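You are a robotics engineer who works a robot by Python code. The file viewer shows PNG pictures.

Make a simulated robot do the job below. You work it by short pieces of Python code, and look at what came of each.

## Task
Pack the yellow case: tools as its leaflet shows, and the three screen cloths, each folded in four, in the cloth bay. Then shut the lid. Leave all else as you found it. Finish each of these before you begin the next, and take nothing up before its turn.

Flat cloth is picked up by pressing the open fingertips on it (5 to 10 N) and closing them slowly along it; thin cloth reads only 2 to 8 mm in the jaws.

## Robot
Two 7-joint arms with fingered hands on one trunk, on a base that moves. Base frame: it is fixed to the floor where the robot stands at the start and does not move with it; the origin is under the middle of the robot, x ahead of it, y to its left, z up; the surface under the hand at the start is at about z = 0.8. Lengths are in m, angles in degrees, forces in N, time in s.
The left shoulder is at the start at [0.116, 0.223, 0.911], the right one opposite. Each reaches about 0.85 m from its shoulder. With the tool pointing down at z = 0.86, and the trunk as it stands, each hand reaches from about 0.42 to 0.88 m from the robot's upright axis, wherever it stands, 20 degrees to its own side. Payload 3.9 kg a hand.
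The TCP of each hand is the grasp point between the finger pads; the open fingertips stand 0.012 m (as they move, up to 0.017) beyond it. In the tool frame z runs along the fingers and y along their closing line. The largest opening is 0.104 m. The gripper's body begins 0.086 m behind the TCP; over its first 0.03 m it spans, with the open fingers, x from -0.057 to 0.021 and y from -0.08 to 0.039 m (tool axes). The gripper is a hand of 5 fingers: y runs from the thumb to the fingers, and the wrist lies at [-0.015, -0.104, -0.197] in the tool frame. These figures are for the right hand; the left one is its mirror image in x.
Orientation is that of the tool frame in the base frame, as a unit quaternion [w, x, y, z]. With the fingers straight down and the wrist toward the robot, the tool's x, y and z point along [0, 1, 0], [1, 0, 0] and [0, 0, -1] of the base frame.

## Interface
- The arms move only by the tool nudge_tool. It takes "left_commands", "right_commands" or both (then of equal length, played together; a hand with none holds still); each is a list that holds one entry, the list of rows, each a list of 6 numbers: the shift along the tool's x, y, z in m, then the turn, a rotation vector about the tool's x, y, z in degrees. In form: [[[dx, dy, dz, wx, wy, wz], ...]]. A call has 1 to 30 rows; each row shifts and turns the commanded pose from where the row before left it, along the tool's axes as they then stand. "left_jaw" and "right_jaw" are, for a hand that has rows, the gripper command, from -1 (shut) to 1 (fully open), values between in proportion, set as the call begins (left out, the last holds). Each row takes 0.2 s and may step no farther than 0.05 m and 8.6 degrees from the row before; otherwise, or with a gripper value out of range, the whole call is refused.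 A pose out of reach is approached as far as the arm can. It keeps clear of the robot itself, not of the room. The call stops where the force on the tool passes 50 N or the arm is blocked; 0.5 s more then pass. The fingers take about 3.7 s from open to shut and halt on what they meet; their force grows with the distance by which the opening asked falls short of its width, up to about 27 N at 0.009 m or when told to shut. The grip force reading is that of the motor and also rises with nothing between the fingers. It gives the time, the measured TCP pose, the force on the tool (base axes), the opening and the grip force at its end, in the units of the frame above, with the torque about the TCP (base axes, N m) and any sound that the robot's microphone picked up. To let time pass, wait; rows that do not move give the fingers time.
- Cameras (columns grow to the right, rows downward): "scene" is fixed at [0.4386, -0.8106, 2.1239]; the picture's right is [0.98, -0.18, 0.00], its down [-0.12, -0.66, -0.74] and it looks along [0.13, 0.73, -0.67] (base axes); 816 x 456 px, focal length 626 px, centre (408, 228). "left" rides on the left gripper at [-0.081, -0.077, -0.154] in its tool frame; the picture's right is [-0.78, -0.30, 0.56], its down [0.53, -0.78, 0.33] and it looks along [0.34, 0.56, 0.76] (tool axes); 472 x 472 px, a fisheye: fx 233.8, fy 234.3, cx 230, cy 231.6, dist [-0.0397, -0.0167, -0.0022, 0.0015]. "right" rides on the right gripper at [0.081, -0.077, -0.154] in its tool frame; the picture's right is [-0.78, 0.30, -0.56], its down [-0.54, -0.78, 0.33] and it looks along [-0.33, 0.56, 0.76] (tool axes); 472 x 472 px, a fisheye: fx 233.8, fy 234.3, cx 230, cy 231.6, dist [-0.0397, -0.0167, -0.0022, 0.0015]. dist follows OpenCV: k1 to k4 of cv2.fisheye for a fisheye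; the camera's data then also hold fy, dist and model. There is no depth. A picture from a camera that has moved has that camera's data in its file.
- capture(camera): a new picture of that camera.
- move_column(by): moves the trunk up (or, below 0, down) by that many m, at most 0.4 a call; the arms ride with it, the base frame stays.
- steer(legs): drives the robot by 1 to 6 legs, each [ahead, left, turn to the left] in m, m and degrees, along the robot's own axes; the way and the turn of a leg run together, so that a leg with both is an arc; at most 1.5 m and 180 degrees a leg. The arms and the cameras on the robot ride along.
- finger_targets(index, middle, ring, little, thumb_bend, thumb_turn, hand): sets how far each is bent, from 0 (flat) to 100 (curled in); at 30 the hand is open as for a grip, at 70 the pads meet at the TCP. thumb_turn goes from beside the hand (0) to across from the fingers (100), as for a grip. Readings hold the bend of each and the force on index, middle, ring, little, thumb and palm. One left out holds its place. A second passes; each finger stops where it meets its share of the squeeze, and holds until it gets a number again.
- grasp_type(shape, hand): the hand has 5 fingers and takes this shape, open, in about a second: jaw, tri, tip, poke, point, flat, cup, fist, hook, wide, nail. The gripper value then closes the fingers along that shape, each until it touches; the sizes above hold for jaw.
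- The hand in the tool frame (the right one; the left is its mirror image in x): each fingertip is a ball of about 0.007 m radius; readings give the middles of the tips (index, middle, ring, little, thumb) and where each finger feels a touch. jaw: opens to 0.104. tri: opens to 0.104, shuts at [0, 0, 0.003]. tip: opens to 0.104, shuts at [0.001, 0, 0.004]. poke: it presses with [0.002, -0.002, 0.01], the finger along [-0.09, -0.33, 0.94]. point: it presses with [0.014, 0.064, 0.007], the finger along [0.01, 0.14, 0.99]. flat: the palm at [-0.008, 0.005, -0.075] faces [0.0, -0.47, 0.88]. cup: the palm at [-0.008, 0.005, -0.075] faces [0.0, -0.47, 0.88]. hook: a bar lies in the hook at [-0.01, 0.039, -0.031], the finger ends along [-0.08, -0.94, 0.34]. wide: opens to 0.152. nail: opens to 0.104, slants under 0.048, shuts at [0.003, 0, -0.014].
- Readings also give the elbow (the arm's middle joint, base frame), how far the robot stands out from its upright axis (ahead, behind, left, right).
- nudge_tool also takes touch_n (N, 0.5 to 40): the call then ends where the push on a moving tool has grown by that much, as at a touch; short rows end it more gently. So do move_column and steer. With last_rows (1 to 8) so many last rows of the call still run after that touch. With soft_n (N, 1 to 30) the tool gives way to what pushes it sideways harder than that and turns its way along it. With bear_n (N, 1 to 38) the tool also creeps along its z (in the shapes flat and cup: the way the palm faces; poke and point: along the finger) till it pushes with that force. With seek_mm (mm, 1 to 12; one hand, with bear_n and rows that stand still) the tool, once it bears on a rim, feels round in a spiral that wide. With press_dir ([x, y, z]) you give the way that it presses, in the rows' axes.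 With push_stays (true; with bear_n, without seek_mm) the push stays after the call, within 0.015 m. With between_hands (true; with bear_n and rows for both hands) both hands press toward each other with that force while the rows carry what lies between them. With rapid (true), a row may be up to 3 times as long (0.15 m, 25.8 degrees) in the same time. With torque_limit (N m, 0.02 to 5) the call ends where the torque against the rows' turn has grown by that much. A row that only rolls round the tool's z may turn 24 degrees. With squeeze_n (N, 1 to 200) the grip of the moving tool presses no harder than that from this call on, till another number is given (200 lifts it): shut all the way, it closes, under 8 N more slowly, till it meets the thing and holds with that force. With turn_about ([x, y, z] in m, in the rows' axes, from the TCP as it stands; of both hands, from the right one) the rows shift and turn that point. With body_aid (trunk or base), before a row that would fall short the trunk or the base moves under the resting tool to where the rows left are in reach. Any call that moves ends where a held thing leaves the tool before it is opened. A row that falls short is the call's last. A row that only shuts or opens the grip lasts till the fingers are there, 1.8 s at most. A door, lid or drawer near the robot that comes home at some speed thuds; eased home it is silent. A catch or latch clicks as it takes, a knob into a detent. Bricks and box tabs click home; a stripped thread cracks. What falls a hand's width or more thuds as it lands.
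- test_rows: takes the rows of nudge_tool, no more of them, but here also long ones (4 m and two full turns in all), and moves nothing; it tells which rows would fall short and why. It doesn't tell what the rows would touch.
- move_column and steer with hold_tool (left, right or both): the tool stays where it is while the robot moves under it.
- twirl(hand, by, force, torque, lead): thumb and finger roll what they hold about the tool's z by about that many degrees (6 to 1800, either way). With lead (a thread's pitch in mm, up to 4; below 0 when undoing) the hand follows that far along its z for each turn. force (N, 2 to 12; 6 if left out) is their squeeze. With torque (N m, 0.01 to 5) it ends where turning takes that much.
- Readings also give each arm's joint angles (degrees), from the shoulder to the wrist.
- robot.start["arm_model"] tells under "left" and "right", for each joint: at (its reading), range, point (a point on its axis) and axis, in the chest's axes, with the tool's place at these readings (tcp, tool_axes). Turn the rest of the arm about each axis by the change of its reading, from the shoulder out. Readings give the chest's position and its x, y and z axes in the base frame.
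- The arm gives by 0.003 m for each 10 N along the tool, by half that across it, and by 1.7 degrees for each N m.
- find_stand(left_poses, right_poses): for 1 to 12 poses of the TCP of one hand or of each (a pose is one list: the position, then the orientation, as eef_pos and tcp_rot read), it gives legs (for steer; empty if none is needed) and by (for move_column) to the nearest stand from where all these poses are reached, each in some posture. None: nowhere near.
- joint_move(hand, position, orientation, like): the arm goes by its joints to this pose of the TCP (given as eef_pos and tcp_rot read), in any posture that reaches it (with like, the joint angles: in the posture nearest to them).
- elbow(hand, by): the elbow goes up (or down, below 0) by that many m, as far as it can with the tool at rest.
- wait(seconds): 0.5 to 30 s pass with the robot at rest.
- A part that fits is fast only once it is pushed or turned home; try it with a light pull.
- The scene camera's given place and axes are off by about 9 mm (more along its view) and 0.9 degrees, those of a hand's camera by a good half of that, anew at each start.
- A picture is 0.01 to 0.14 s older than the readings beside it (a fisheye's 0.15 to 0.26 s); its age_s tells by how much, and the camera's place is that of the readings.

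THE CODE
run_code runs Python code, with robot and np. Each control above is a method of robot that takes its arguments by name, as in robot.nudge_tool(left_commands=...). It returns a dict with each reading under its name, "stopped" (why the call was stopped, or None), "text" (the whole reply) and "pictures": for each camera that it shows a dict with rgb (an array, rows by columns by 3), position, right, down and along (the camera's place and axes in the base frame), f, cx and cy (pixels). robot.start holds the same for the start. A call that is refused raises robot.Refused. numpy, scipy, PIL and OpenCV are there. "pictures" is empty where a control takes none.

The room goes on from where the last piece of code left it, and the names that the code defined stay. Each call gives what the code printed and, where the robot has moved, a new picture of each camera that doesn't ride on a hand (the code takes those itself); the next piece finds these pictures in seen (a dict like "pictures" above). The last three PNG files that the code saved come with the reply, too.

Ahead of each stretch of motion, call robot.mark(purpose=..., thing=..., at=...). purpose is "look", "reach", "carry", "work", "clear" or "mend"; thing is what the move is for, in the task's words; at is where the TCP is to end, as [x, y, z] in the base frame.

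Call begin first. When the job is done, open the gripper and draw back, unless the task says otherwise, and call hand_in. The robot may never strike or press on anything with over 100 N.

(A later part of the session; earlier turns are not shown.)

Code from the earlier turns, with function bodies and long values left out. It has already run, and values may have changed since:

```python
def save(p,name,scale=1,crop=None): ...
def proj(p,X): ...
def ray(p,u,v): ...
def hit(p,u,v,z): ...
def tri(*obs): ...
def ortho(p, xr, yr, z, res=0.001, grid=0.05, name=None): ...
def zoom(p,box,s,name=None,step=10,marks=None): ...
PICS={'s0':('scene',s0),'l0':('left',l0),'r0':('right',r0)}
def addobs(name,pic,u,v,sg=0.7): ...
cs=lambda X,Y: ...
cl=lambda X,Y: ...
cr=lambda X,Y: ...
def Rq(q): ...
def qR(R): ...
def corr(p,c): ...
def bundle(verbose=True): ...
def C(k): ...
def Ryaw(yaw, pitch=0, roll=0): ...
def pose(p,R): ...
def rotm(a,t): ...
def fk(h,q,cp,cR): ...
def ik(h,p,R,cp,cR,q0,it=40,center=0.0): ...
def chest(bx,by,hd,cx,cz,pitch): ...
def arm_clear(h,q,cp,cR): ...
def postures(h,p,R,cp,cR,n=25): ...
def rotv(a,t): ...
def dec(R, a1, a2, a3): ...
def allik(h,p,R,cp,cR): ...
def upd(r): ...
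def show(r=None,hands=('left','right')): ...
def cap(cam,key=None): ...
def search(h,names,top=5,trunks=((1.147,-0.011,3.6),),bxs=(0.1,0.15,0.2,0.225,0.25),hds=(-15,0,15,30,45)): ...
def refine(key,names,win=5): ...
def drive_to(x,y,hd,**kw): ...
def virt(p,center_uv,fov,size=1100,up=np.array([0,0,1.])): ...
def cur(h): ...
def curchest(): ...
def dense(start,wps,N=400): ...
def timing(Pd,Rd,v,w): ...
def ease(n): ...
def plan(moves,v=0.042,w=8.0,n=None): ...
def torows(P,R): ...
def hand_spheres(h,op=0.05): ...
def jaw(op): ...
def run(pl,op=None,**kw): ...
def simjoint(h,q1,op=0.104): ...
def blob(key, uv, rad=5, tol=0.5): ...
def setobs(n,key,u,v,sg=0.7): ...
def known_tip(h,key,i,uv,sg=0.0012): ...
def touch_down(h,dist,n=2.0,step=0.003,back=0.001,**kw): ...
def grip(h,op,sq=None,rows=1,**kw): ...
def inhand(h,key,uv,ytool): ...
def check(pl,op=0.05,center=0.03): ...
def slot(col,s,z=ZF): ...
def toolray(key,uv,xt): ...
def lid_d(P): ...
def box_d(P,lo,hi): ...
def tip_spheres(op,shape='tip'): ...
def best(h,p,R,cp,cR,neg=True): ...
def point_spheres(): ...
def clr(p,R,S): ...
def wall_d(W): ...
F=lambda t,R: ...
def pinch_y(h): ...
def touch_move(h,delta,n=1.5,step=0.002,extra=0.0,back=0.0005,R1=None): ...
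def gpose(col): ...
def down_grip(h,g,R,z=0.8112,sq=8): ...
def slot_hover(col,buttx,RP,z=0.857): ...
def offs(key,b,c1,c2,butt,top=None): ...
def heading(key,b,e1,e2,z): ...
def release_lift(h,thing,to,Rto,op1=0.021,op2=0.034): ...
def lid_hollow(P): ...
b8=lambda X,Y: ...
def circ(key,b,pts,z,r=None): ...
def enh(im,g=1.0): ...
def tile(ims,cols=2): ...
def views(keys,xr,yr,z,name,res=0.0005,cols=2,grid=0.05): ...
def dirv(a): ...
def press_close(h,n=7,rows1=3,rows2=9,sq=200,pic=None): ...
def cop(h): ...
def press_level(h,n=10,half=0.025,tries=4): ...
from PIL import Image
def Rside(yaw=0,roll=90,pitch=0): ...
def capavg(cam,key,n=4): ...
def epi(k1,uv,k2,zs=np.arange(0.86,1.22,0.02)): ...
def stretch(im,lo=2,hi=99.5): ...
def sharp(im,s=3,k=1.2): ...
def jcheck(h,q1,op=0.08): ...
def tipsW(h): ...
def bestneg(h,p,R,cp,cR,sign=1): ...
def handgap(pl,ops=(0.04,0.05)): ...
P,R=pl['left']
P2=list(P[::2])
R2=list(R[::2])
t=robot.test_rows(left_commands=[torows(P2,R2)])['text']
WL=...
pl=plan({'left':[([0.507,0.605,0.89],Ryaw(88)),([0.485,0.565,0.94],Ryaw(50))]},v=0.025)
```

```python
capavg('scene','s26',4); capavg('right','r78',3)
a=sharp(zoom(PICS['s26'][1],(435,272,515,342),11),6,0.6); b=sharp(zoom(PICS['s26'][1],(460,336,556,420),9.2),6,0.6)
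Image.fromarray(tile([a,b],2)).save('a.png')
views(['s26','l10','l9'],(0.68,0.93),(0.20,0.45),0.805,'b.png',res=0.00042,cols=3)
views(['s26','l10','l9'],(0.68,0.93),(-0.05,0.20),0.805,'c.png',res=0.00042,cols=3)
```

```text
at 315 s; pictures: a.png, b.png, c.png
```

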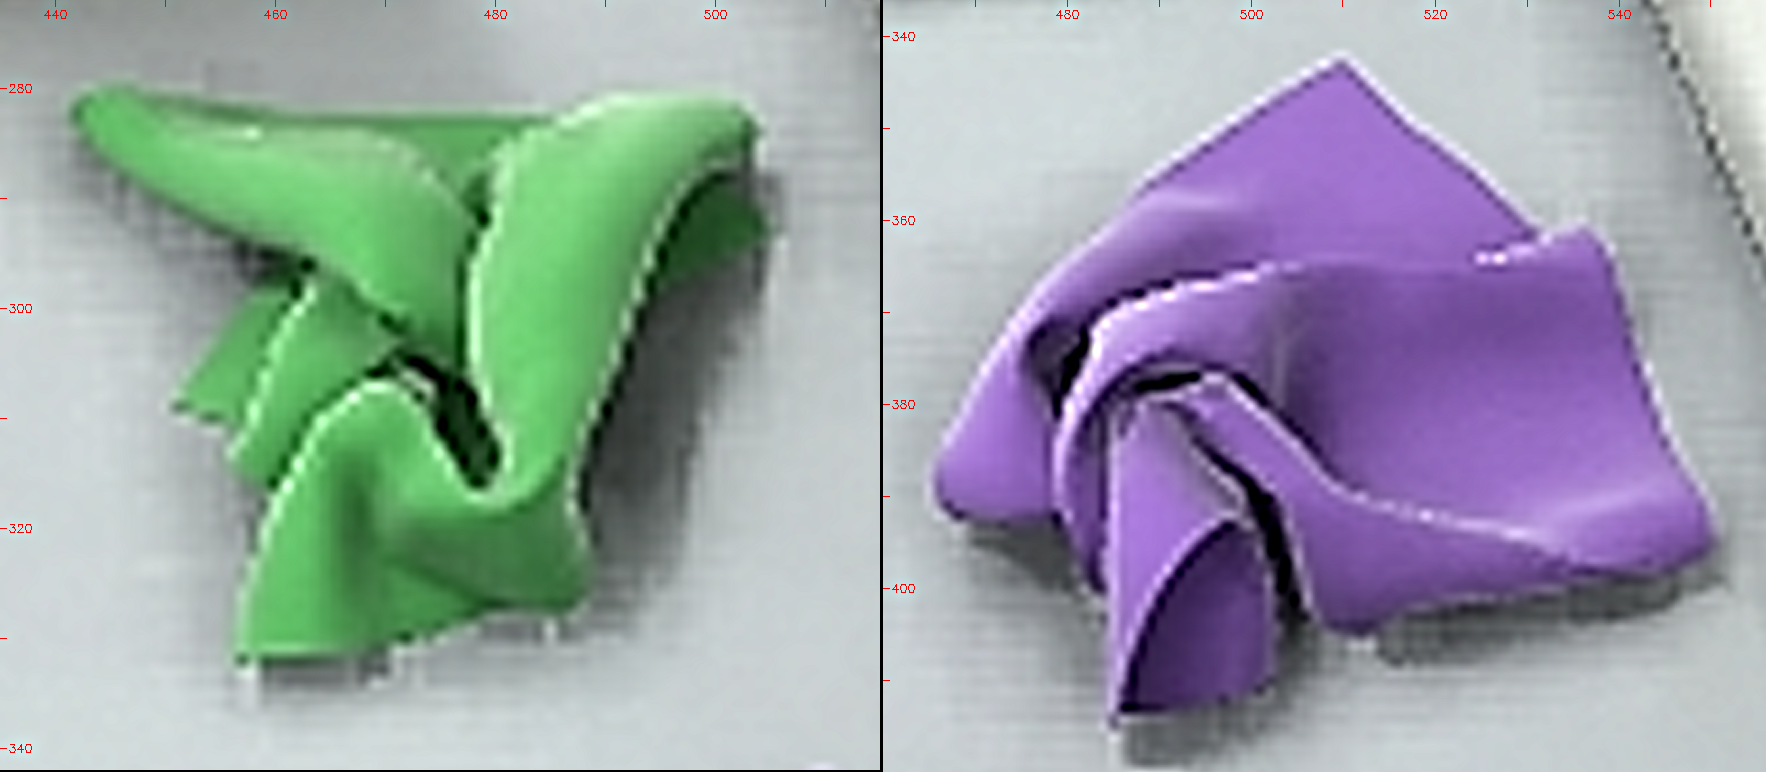

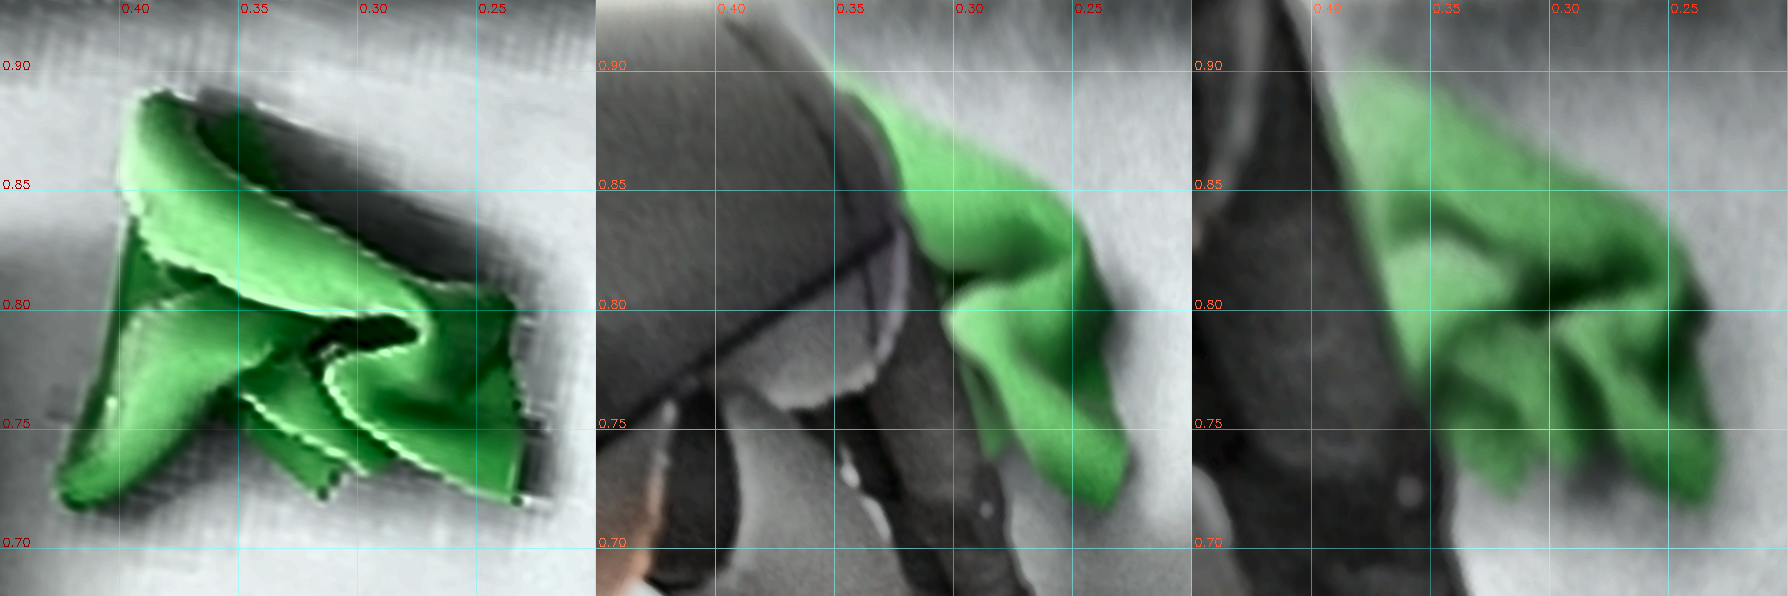

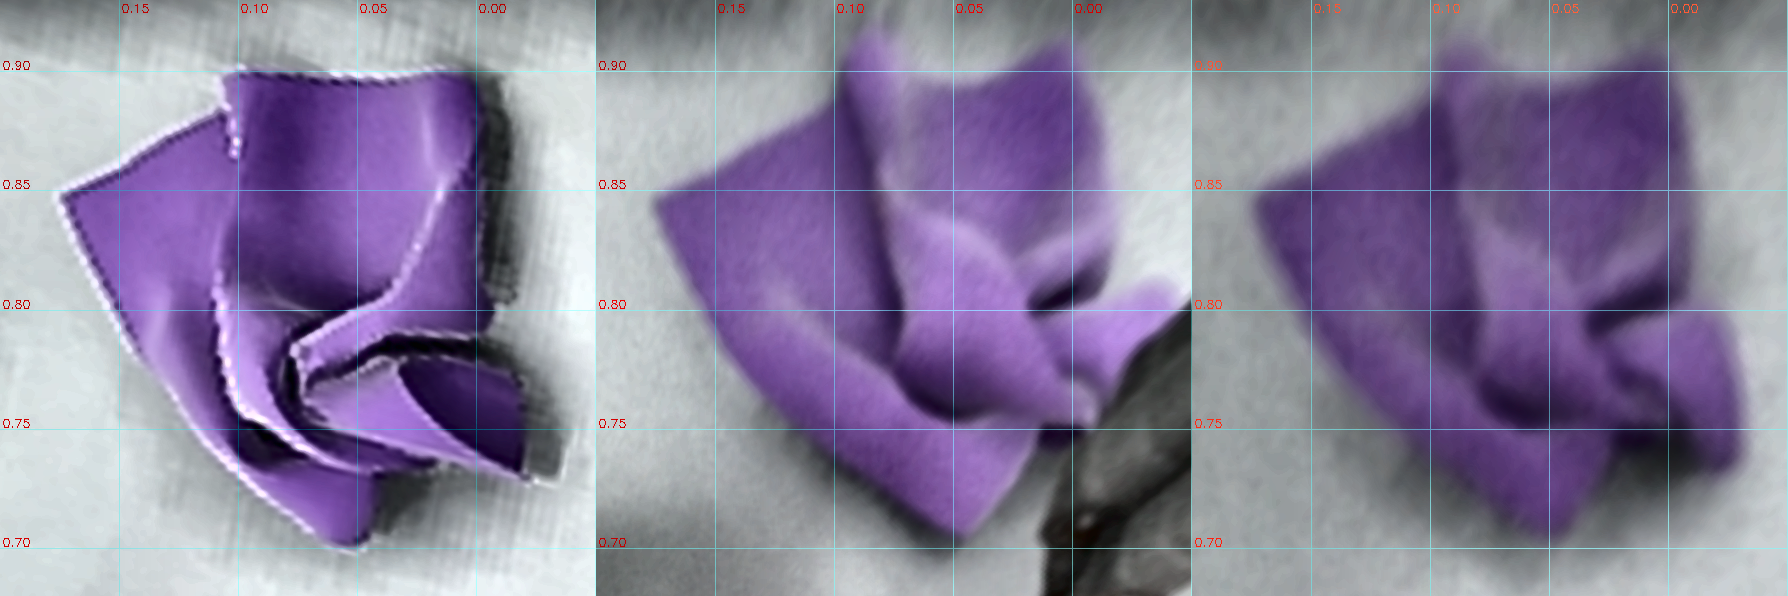

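```python
robot.mark(purpose='reach',thing='green screen cloth',at=[0.74,0.27,0.815])
pl=plan({'left':[([0.52,0.40,0.95],Ryaw(10)),([0.70,0.305,0.90],Ryaw(-15))],'right':[([0.56,0.03,0.99],Ryaw(60))]},v=0.04)
print(handgap(pl).round(2))
if check(pl,0.035):
    r=run(pl,op={'left':0.032}); show(r)
    capavg('left','l29',4); capavg('right','r79',4)
    views(['l29','r79'],(0.68,0.90),(0.19,0.45),0.805,'a.png',res=0.00028,cols=2)
    uvl=proj(C('l29'),np.array([0.76,0.29,0.81])); uvr=proj(C('r79'),np.array([0.76,0.29,0.81]))
    Image.fromarray(tile([sharp(stretch(virt(C('l29'),uvl,45,900),1,99.9),6,0.8),sharp(stretch(virt(C('r79'),uvr,26,900),1,99.9),7,0.8)],2)).save('b.png')
```

```text
[0.53 0.5  0.46 0.41 0.37 0.33 0.29 0.26 0.23 0.2  0.17 0.15 0.14]
left rows 12 ok True jmargin 22 arm-lid 0.090 hand-lid 0.065 (row 7) zmin 0.888 wall 0.188 elbz 1.13 q [91.0, 25.0, -95.0, 67.0, 71.0, -51.0, 33.0] elb [0.36 0.52 1.13]
right rows 12 ok True jmargin 37 arm-lid 0.462 hand-lid 0.394 (row 12) zmin 0.978 wall 0.319 elbz 1.12 q [86.0, 47.0, -71.0, 94.0, 94.0, -68.0, -14.0] elb [ 0.31 -0.27  1.12]
test: every row is in reach
t 318.3 stopped None base [0.035, 0.1757, 1.2] chest [0.025, 0.1722, 1.1469]
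left [0.7001, 0.3058, 0.901] yaw -15.0 z [-0.   -0.01 -1.  ] F [-0.3, 0.5, -0.6] open 0.0304 gf 0.1 ff [0.0, 0.0, 0.0, 0.0, 0.0, 0.0] 
   q [96.7, 25.1, -105.0, 67.3, 77.5, -45.9, 35.2] elb [0.36, 0.524, 1.157]
right [0.561, 0.028, 0.9887] yaw 60.0 z [ 0.  0. -1.] F [0.1, -0.2, 0.1] open 0.0486 gf 0.0 ff [0.0, 0.0, 0.0, 0.0, 0.0, 0.0] 
   q [88.5, 48.1, -75.3, 95.4, 95.5, -64.9, -13.3] elb [0.304, -0.276, 1.13]
at 318 s; pictures: scene, a.png, b.png
```

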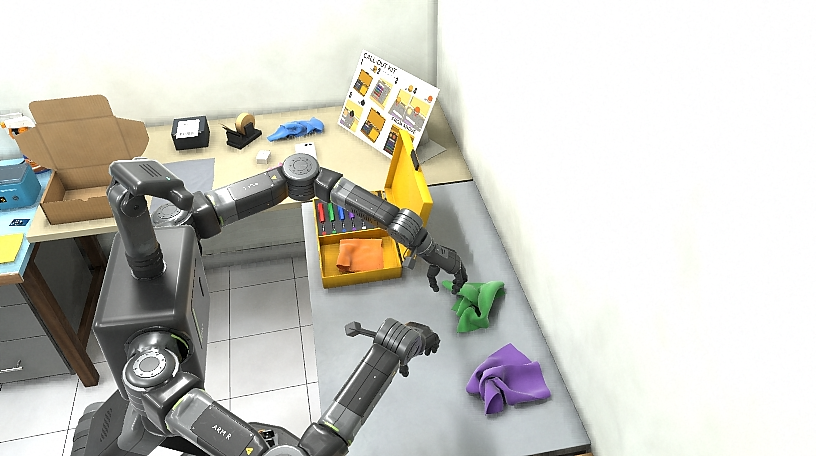

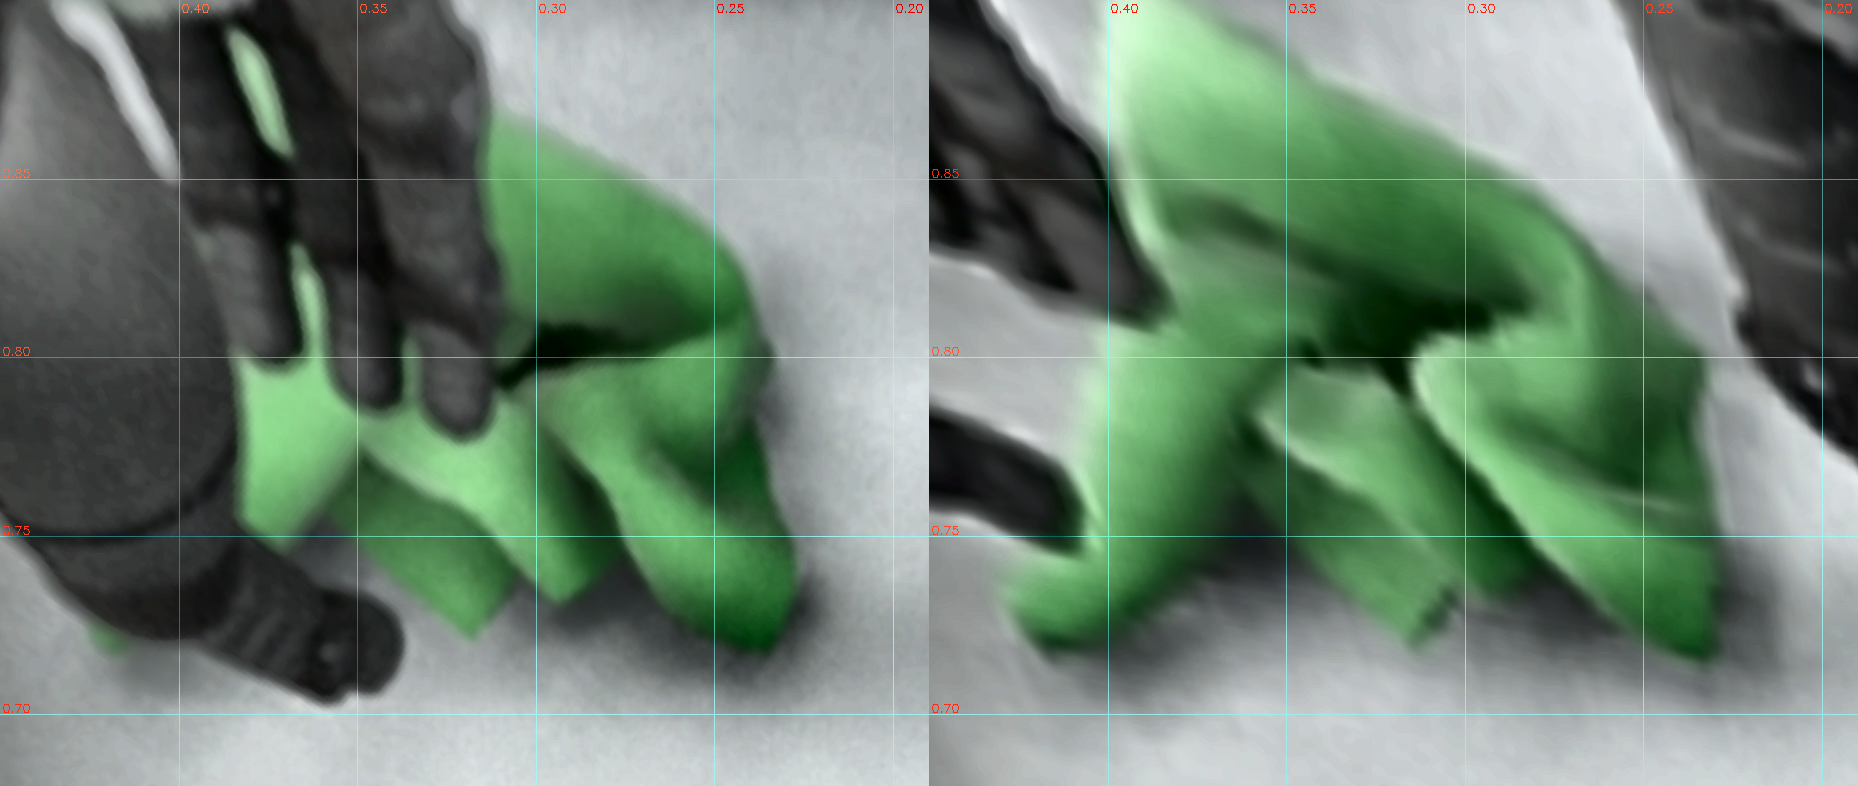

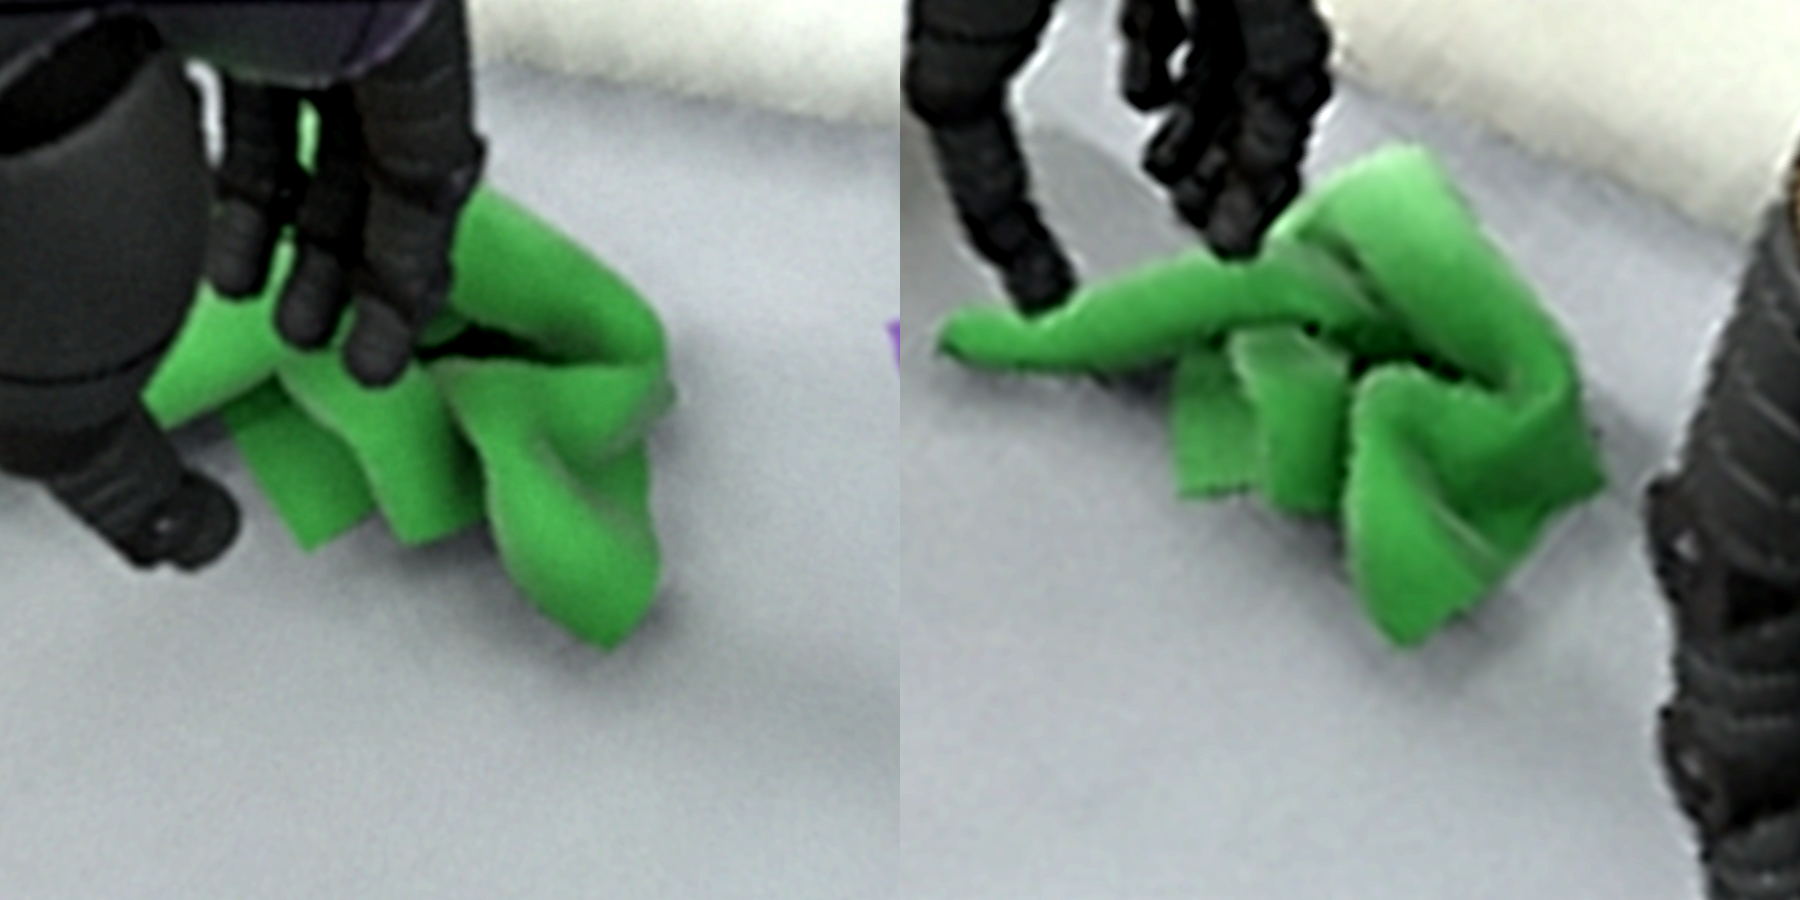

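```python
Rg=Ryaw(-35,4,0); G=np.array([0.720,0.337,0.817])
pl=plan({'left':[(G+[0,0,0.025],Rg),(G,Rg)]},v=0.022)
if check(pl,0.03):
    r=run(pl); cap('left','l30')
    robot.mark(purpose='work',thing='green screen cloth',at=[0.655,0.345,0.813])
    d=Rg.T@np.array([-0.013,0.0015,0.0])
    rows=[[0]*6]*3+[list(map(float,d))+[0,0,0]]*5
    r=upd(robot.nudge_tool(left_commands=[rows],bear_n=5)); show(r,('left',)); print(cop('left'))
    capavg('left','l31',2); capavg('right','r80',3); cap('scene','s27')
    views(['l31','r80'],(0.62,0.86),(0.19,0.45),0.803,'a.png',res=0.00028,cols=2)
```

```text
left rows 7 ok True jmargin 38 arm-lid 0.016 hand-lid 0.015 (row 7) zmin 0.803 wall 0.158 elbz 1.08 q [81.0, 19.0, -87.0, 40.0, 94.0, -48.0, -19.0] elb [0.37 0.49 1.08]
test: every row is in reach
t 322.9 stopped None base [0.035, 0.1757, 1.2] chest [0.024, 0.1725, 1.1486]
left [0.655, 0.3443, 0.8142] yaw -34.7 z [-0.05  0.04 -1.  ] F [1.4, 0.4, 3.6] open 0.0315 gf 0.0 ff [0.1, 0.1, 0.0, 0.1, 0.1, 0.0] 
   q [85.0, 32.4, -99.4, 68.3, 87.3, -41.2, 1.4] elb [0.338, 0.561, 1.101]
(np.float64(0.021900246913417715), np.float64(-0.023177027408640062), np.float64(3.6472472893039667))
at 323 s; pictures: scene, a.png
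```

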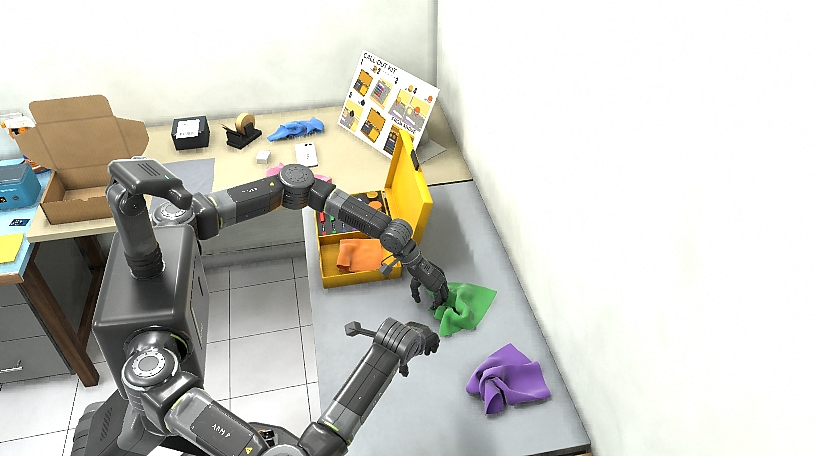

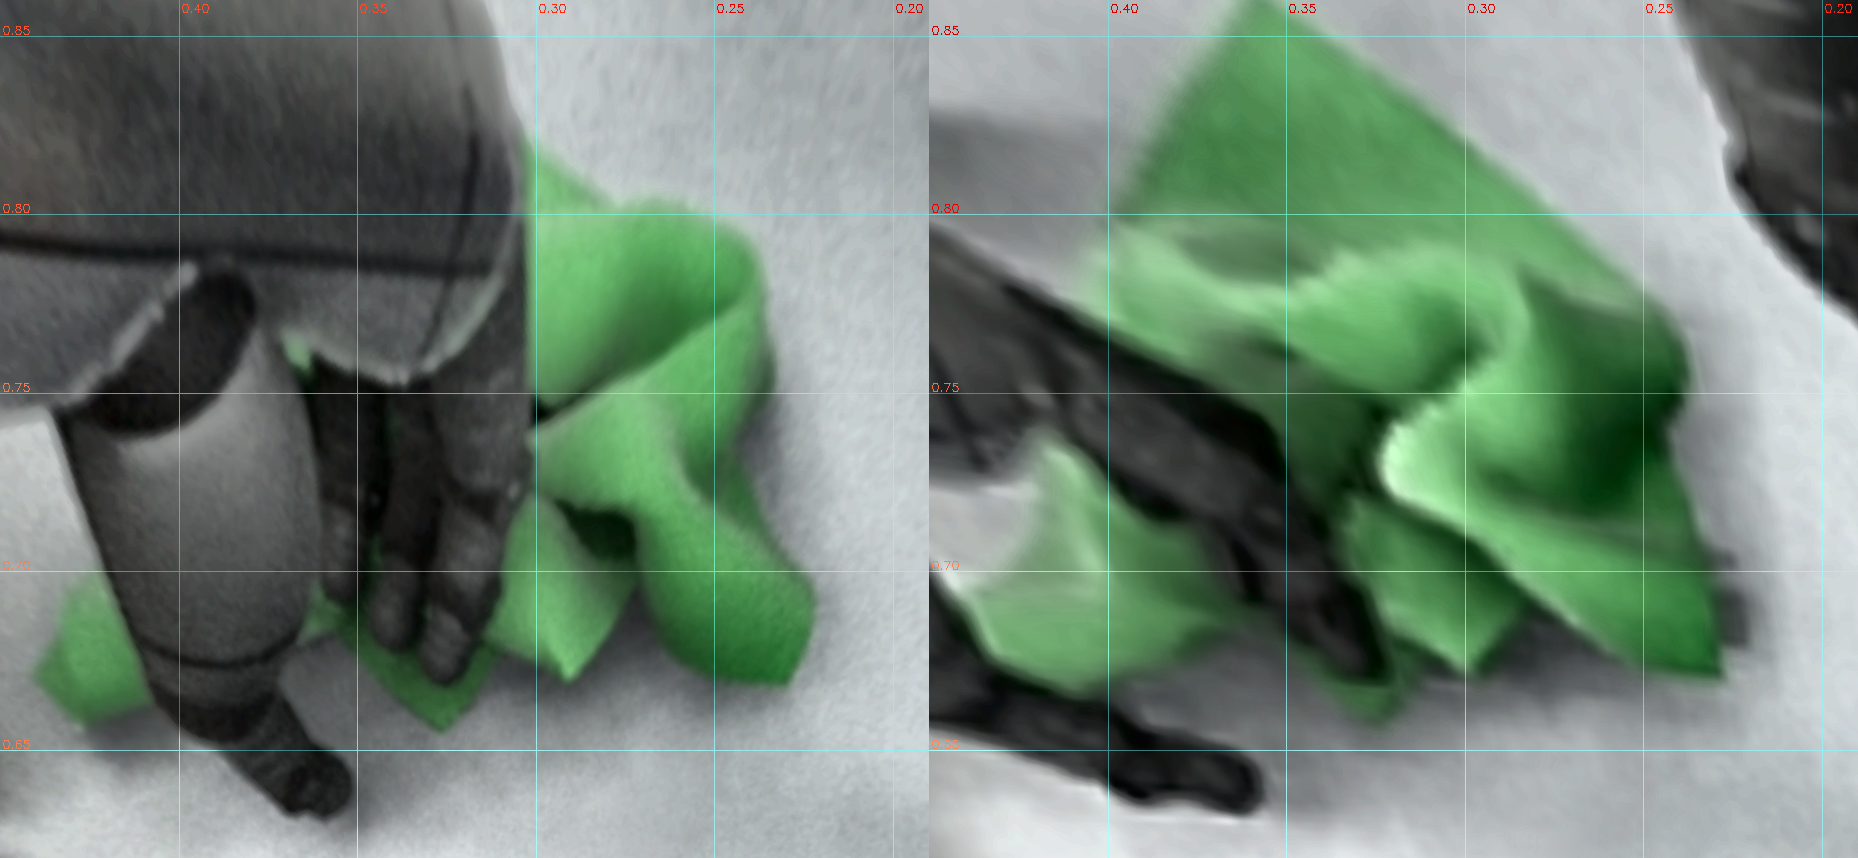

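```python
p,R=cur('left')
robot.mark(purpose='work',thing='green screen cloth',at=[0.52,0.335,0.813])
d=R.T@np.array([-0.0193,-0.0012,0.0])
r=upd(robot.nudge_tool(left_commands=[[list(map(float,d))+[0,0,0]]*7],bear_n=5)); show(r,('left',))
p,R=cur('left')
robot.mark(purpose='reach',thing='green screen cloth',at=[0.56,0.235,0.82])
pl=plan({'left':[(p+[-0.005,0.006,0.04],R),([0.50,0.40,0.90],Ryaw(-30))],'right':[([0.545,0.19,0.895],Ryaw(88))]},v=0.03)
print(handgap(pl).round(2))
if check(pl,0.035):
    r=run(pl,op={'right':0.04}); show(r)
    capavg('left','l32',3); capavg('right','r81',3); cap('scene','s28')
    views(['l32','r81'],(0.48,0.76),(0.17,0.45),0.803,'a.png',res=0.0003,cols=2)
    Image.fromarray(tile([zoom(PICS[k][1],(130,150,370,390),3.8) for k in ['l32','r81']],2)).save('b.png')
```

```text
t 324.9 stopped None base [0.035, 0.1757, 1.2] chest [0.0236, 0.1727, 1.1486]
left [0.5194, 0.3368, 0.8145] yaw -34.7 z [-0.05  0.04 -1.  ] F [1.4, 0.8, 3.3] open 0.0307 gf 0.1 ff [0.1, 0.0, 0.0, 0.0, 0.0, 0.1] 
   q [84.6, 48.7, -101.9, 105.5, 60.8, -44.3, 32.8] elb [0.28, 0.634, 1.107]
[0.25 0.23 0.21 0.18 0.16 0.14 0.13 0.12 0.12]
left rows 8 ok True jmargin 28 arm-lid 0.128 hand-lid 0.078 (row 8) zmin 0.801 wall 0.358 elbz 1.11 q [87.0, 65.0, -91.0, 116.0, 68.0, -51.0, 27.0] elb [0.21 0.69 1.13]
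right rows 8 ok True jmargin 46 arm-lid 0.297 hand-lid 0.228 (row 8) zmin 0.883 wall 0.318 elbz 1.07 q [79.0, 23.0, -76.0, 79.0, 96.0, -65.0, -37.0] elb [ 0.37 -0.15  1.07]
test: every row is in reach
t 327.6 stopped None base [0.035, 0.1757, 1.2] chest [0.0238, 0.174, 1.1487]
left [0.5002, 0.4006, 0.8971] yaw -30.3 z [-0.  0. -1.] F [0.0, 0.6, -0.2] open 0.0312 gf 0.1 ff [0.0, 0.0, 0.0, 0.1, 0.2, 0.1] 
   q [92.6, 63.8, -98.7, 115.9, 68.7, -48.1, 28.4] elb [0.214, 0.685, 1.142]
right [0.5456, 0.1895, 0.8944] yaw 88.1 z [ 0. -0. -1.] F [0.0, -0.3, 0.5] open 0.0406 gf 0.0 ff [0.0, 0.1, 0.0, 0.0, 0.1, 0.0] 
   q [80.0, 23.4, -78.6, 79.8, 97.8, -62.6, -36.7] elb [0.369, -0.155, 1.079]
at 328 s; pictures: scene, a.png, b.png
```

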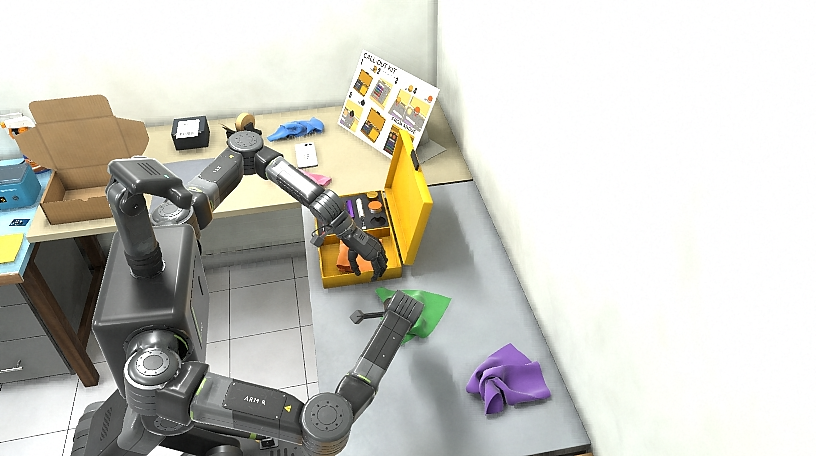

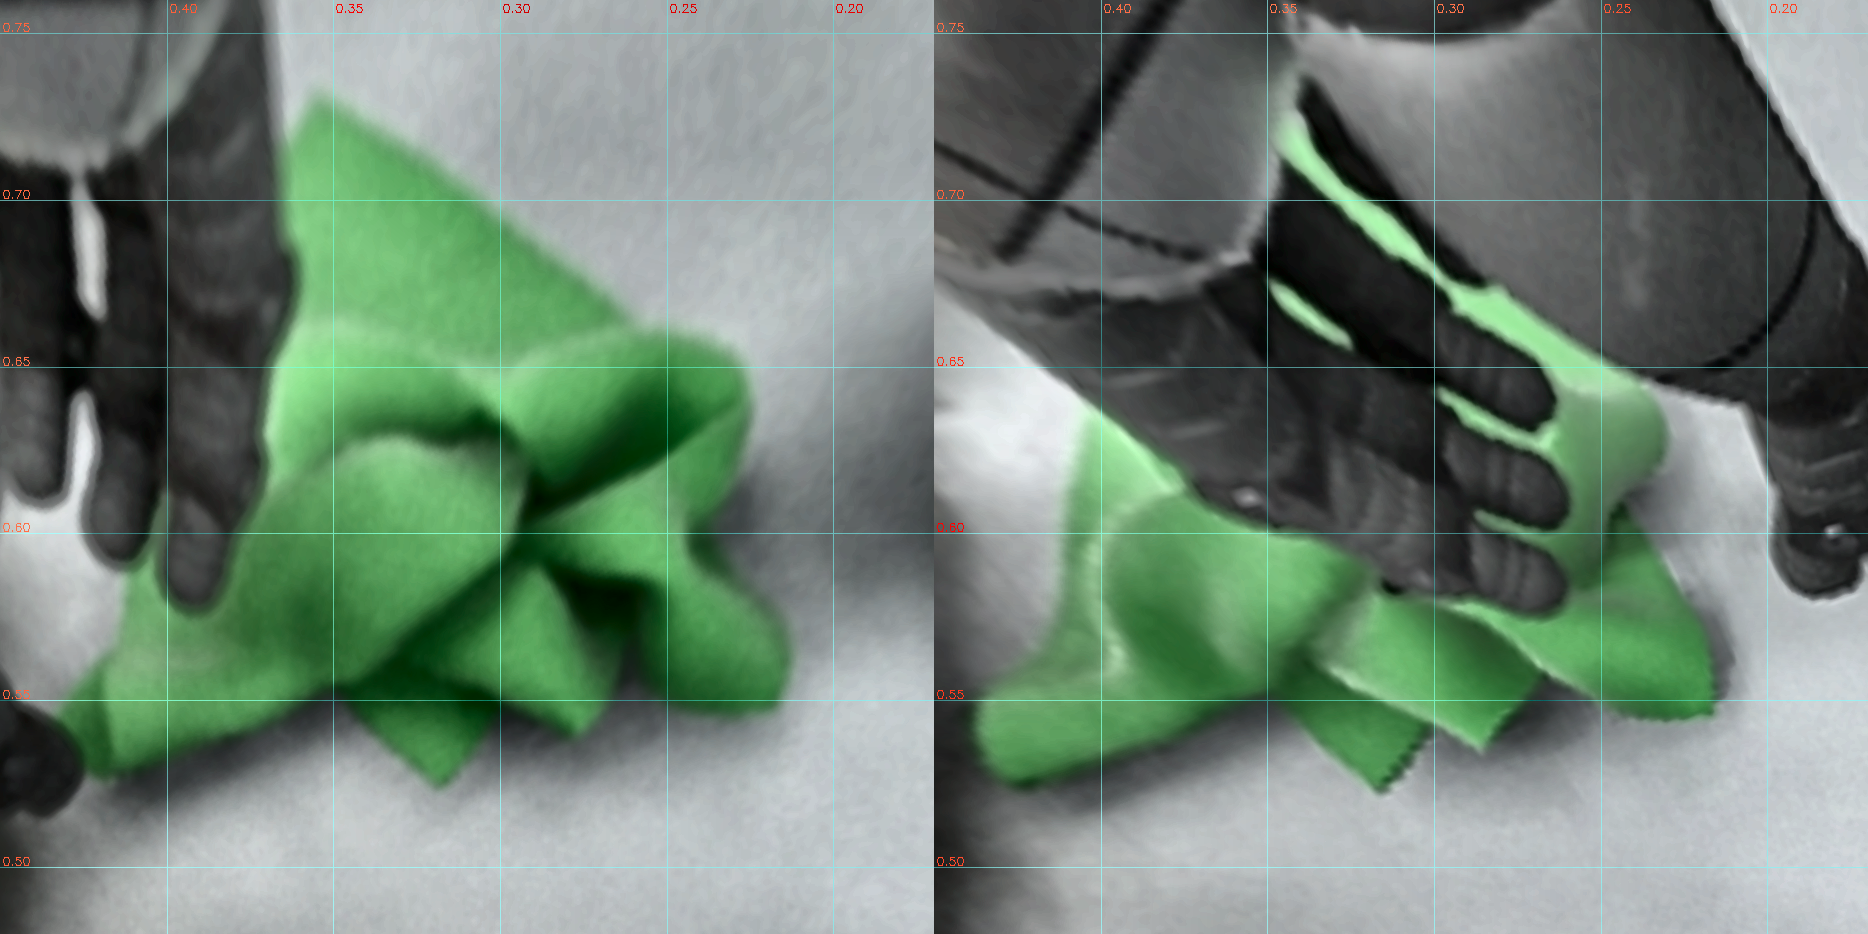

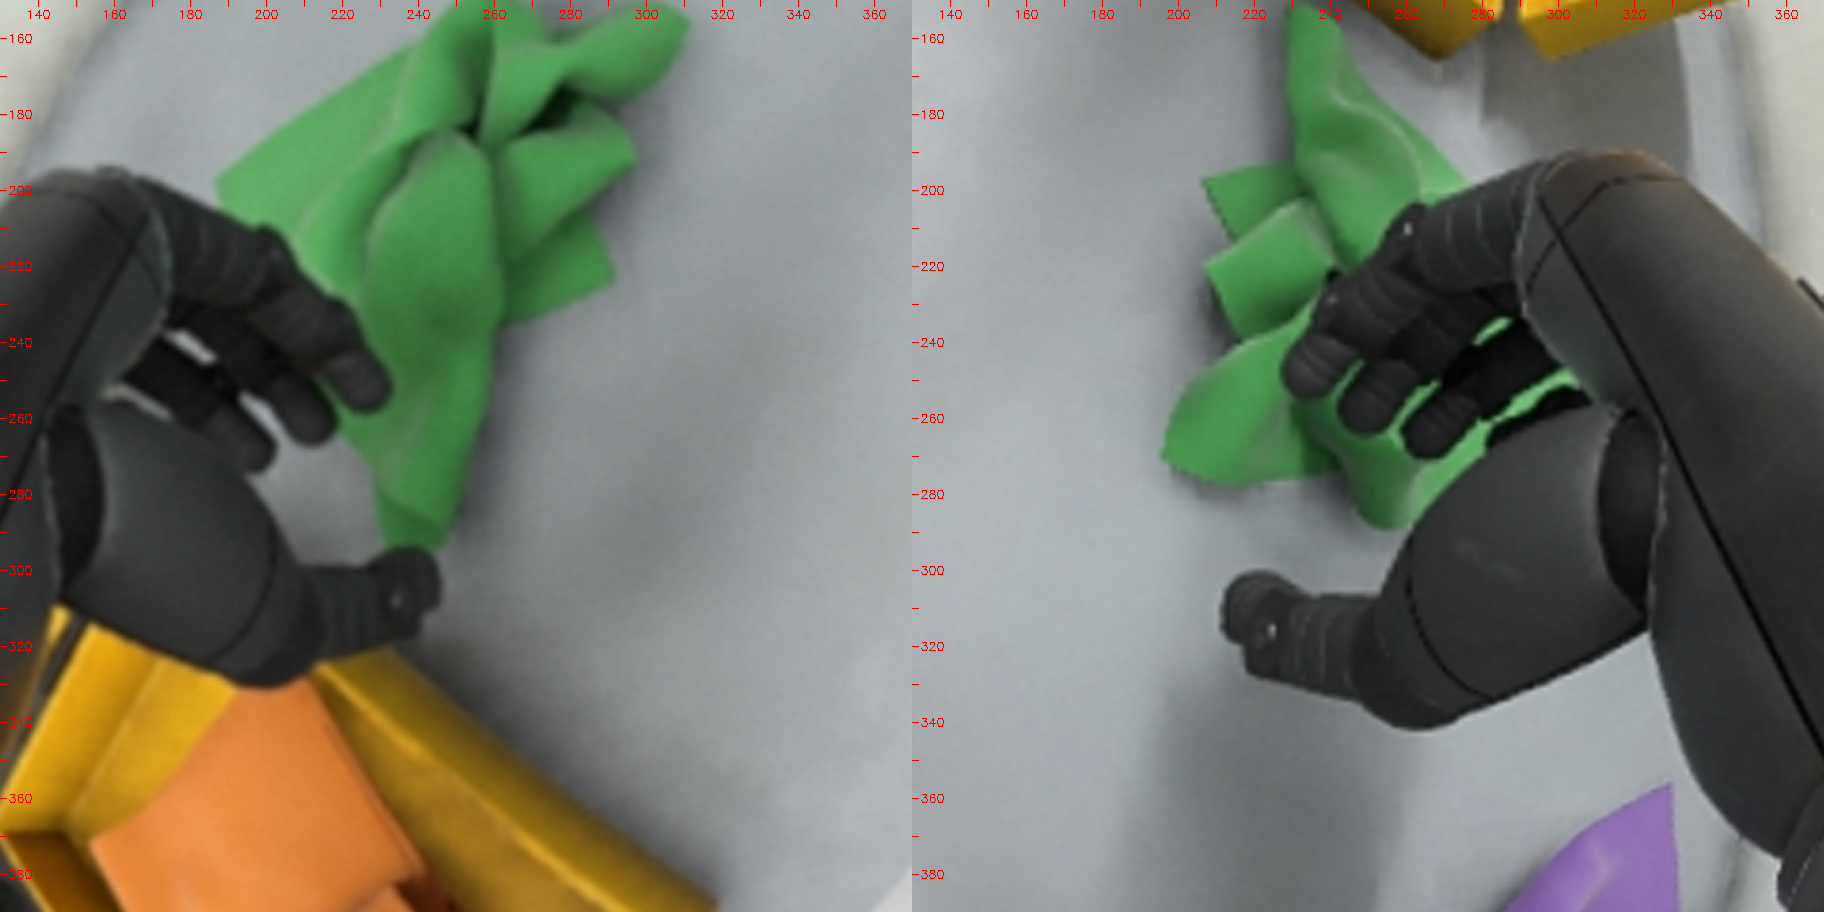

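```python
psi=22; Rg=Ryaw(psi,0.5,-4); th=np.array([0.5575,0.2275]); G=np.r_[th+0.0203*dirv(psi)[:2],0.821]
print(G)
robot.mark(purpose='reach',thing='green screen cloth',at=[float(G[0]),float(G[1]),0.812])
pl=plan({'right':[(G+[0,0,0.035],Rg),(G,Rg)],'left':[([0.47,0.43,0.93],Ryaw(-35))]},v=0.025)
print(handgap(pl).round(2))
if check(pl,0.03):
    r=run(pl,op={'right':0.026})
    r=press_level('right',10,0.02); show(r,('right',)); print(r['right_fingertips'],r.get('right_touch'))
    capavg('left','l33',2); capavg('right','r82',2)
    Image.fromarray(tile([zoom(PICS['r82'][1],(150,210,290,350),6.5),sharp(virt(C('l33'),proj(C('l33'),G),22,910),8,0.8)],2)).save('a.png')
```

```text
[0.57632183 0.23510451 0.821     ]
[0.12 0.12 0.12 0.12 0.12 0.13 0.13 0.12 0.11 0.09 0.08 0.08 0.08]
right rows 12 ok True jmargin 35 arm-lid 0.233 hand-lid 0.194 (row 12) zmin 0.808 wall 0.310 elbz 1.05 q [76.0, 12.0, -88.0, 84.0, 40.0, -68.0, 58.0] elb [ 0.38 -0.09  1.05]
left rows 12 ok True jmargin 24 arm-lid 0.150 hand-lid 0.078 (row 0) zmin 0.885 wall 0.382 elbz 1.14 q [88.0, 73.0, -87.0, 120.0, 79.0, -52.0, 14.0] elb [0.17 0.71 1.14]
test: every row is in reach
cop y 0.016 x 0.006 F 7.0 [0.5768 0.2348 0.8136]
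cop y 0.013 x 0.002 F 11.0 [0.5771 0.2349 0.8133]
cop y 0.013 x 0.010 F 7.7 [0.5763 0.2356 0.8124]
cop y 0.006 x 0.005 F 11.1 [0.5773 0.2349 0.8122]
t 335.1 stopped None base [0.035, 0.1757, 1.2] chest [0.0223, 0.1746, 1.1489]
right [0.5773, 0.2349, 0.8122] yaw 22.2 z [ 0.06 -0.05 -1.  ] F [0.6, 0.3, 11.2] open 0.0218 gf 0.6 ff [0.1, 0.0, 0.0, 0.0, 0.0, 0.0] 
   q [77.4, 12.2, -93.6, 84.4, 38.4, -63.5, 62.9] elb [0.379, -0.093, 1.056]
[[0.006, 0.0171, 0.0037], [-0.0107, 0.0175, 0.0025], [-0.027, 0.0132, 0.0004], [-0.0432, 0.0158, -0.0117], [0.0006, -0.0121, 0.0027]] None
at 335 s; pictures: scene, a.png
```

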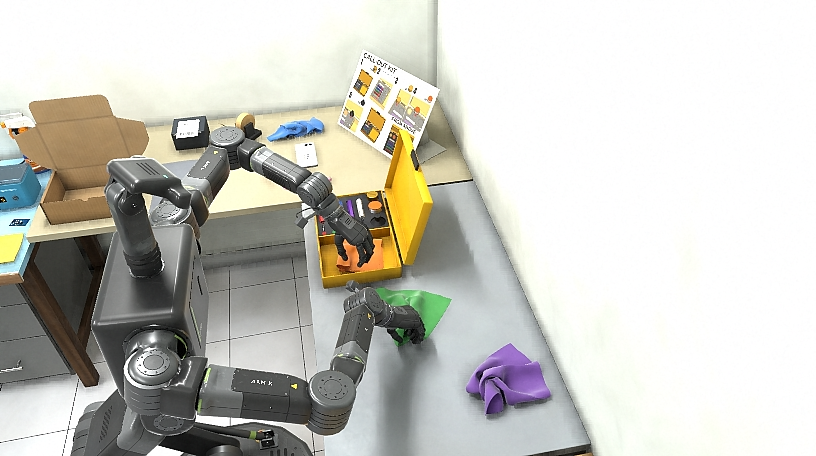

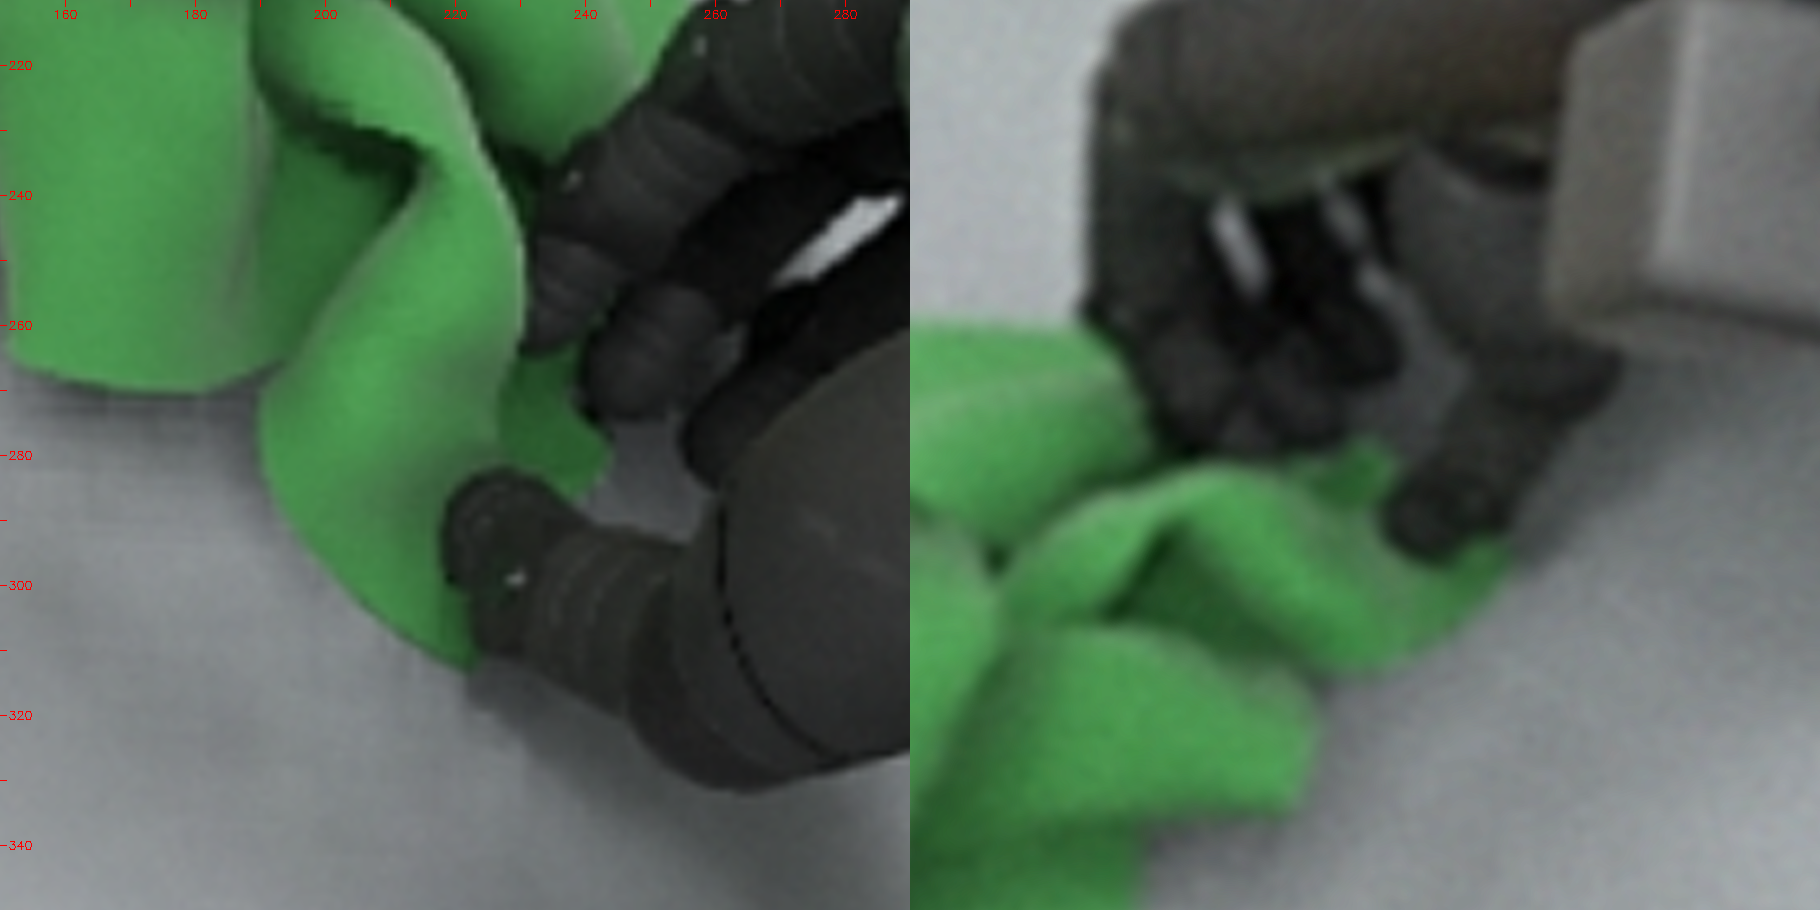

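```python
r=upd(robot.nudge_tool(right_commands=[[[0]*6]*6],right_jaw=-1.0,bear_n=10)); show(r,('right',)); print(r['right_fingertips'],r.get('right_touch'))
cap('right','r83')
p,R=cur('right')
robot.mark(purpose='work',thing='green screen cloth',at=[0.52,0.09,0.87])
P=np.array([p,p+[0,0,0.008],p+[0,-0.004,0.02],p+[-0.004,-0.016,0.035],p+[-0.008,-0.03,0.045]])
r=run({'right':(P,[R]*5)}); show(r,('right',))
cap('right','r84')
Image.fromarray(tile([zoom(PICS[k][1],(120,180,300,360),5) for k in ['r83','r84']],2)).save('a.png')
```

```text
t 337.2 stopped None base [0.035, 0.1757, 1.2] chest [0.0219, 0.1748, 1.1489]
right [0.5761, 0.2358, 0.8124] yaw 22.3 z [ 0.06 -0.05 -1.  ] F [-1.5, 1.2, 9.8] open 0.0034 gf 26.7 ff [0.0, 0.0, 0.1, 0.0, 0.1, 0.1] 
   q [77.3, 12.3, -93.5, 84.6, 38.4, -63.5, 62.9] elb [0.379, -0.093, 1.056]
[[0.0032, 0.0125, 0.0031], [-0.0107, 0.0013, 0.0006], [-0.0272, 0.005, 0.0], [-0.0417, 0.0071, -0.0122], [0.0001, 0.0013, -0.0013]] None
t 338.2 stopped stopped in row 3 (right hand): the held thing left the tool; the commanded pose is now the measured one base [0.035, 0.1757, 1.2] chest [0.0232, 0.1744, 1.1489]
right [0.576, 0.2287, 0.827] yaw 22.2 z [ 0.05 -0.06 -1.  ] F [0.0, -0.2, 0.1] open 0.0016 gf 24.6 ff [0.0, 0.0, 0.0, 0.0, 0.1, 0.1] 
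   q [78.7, 13.4, -92.5, 86.4, 40.3, -65.5, 61.8] elb [0.38, -0.099, 1.064]
at 338 s; pictures: scene, a.png
```

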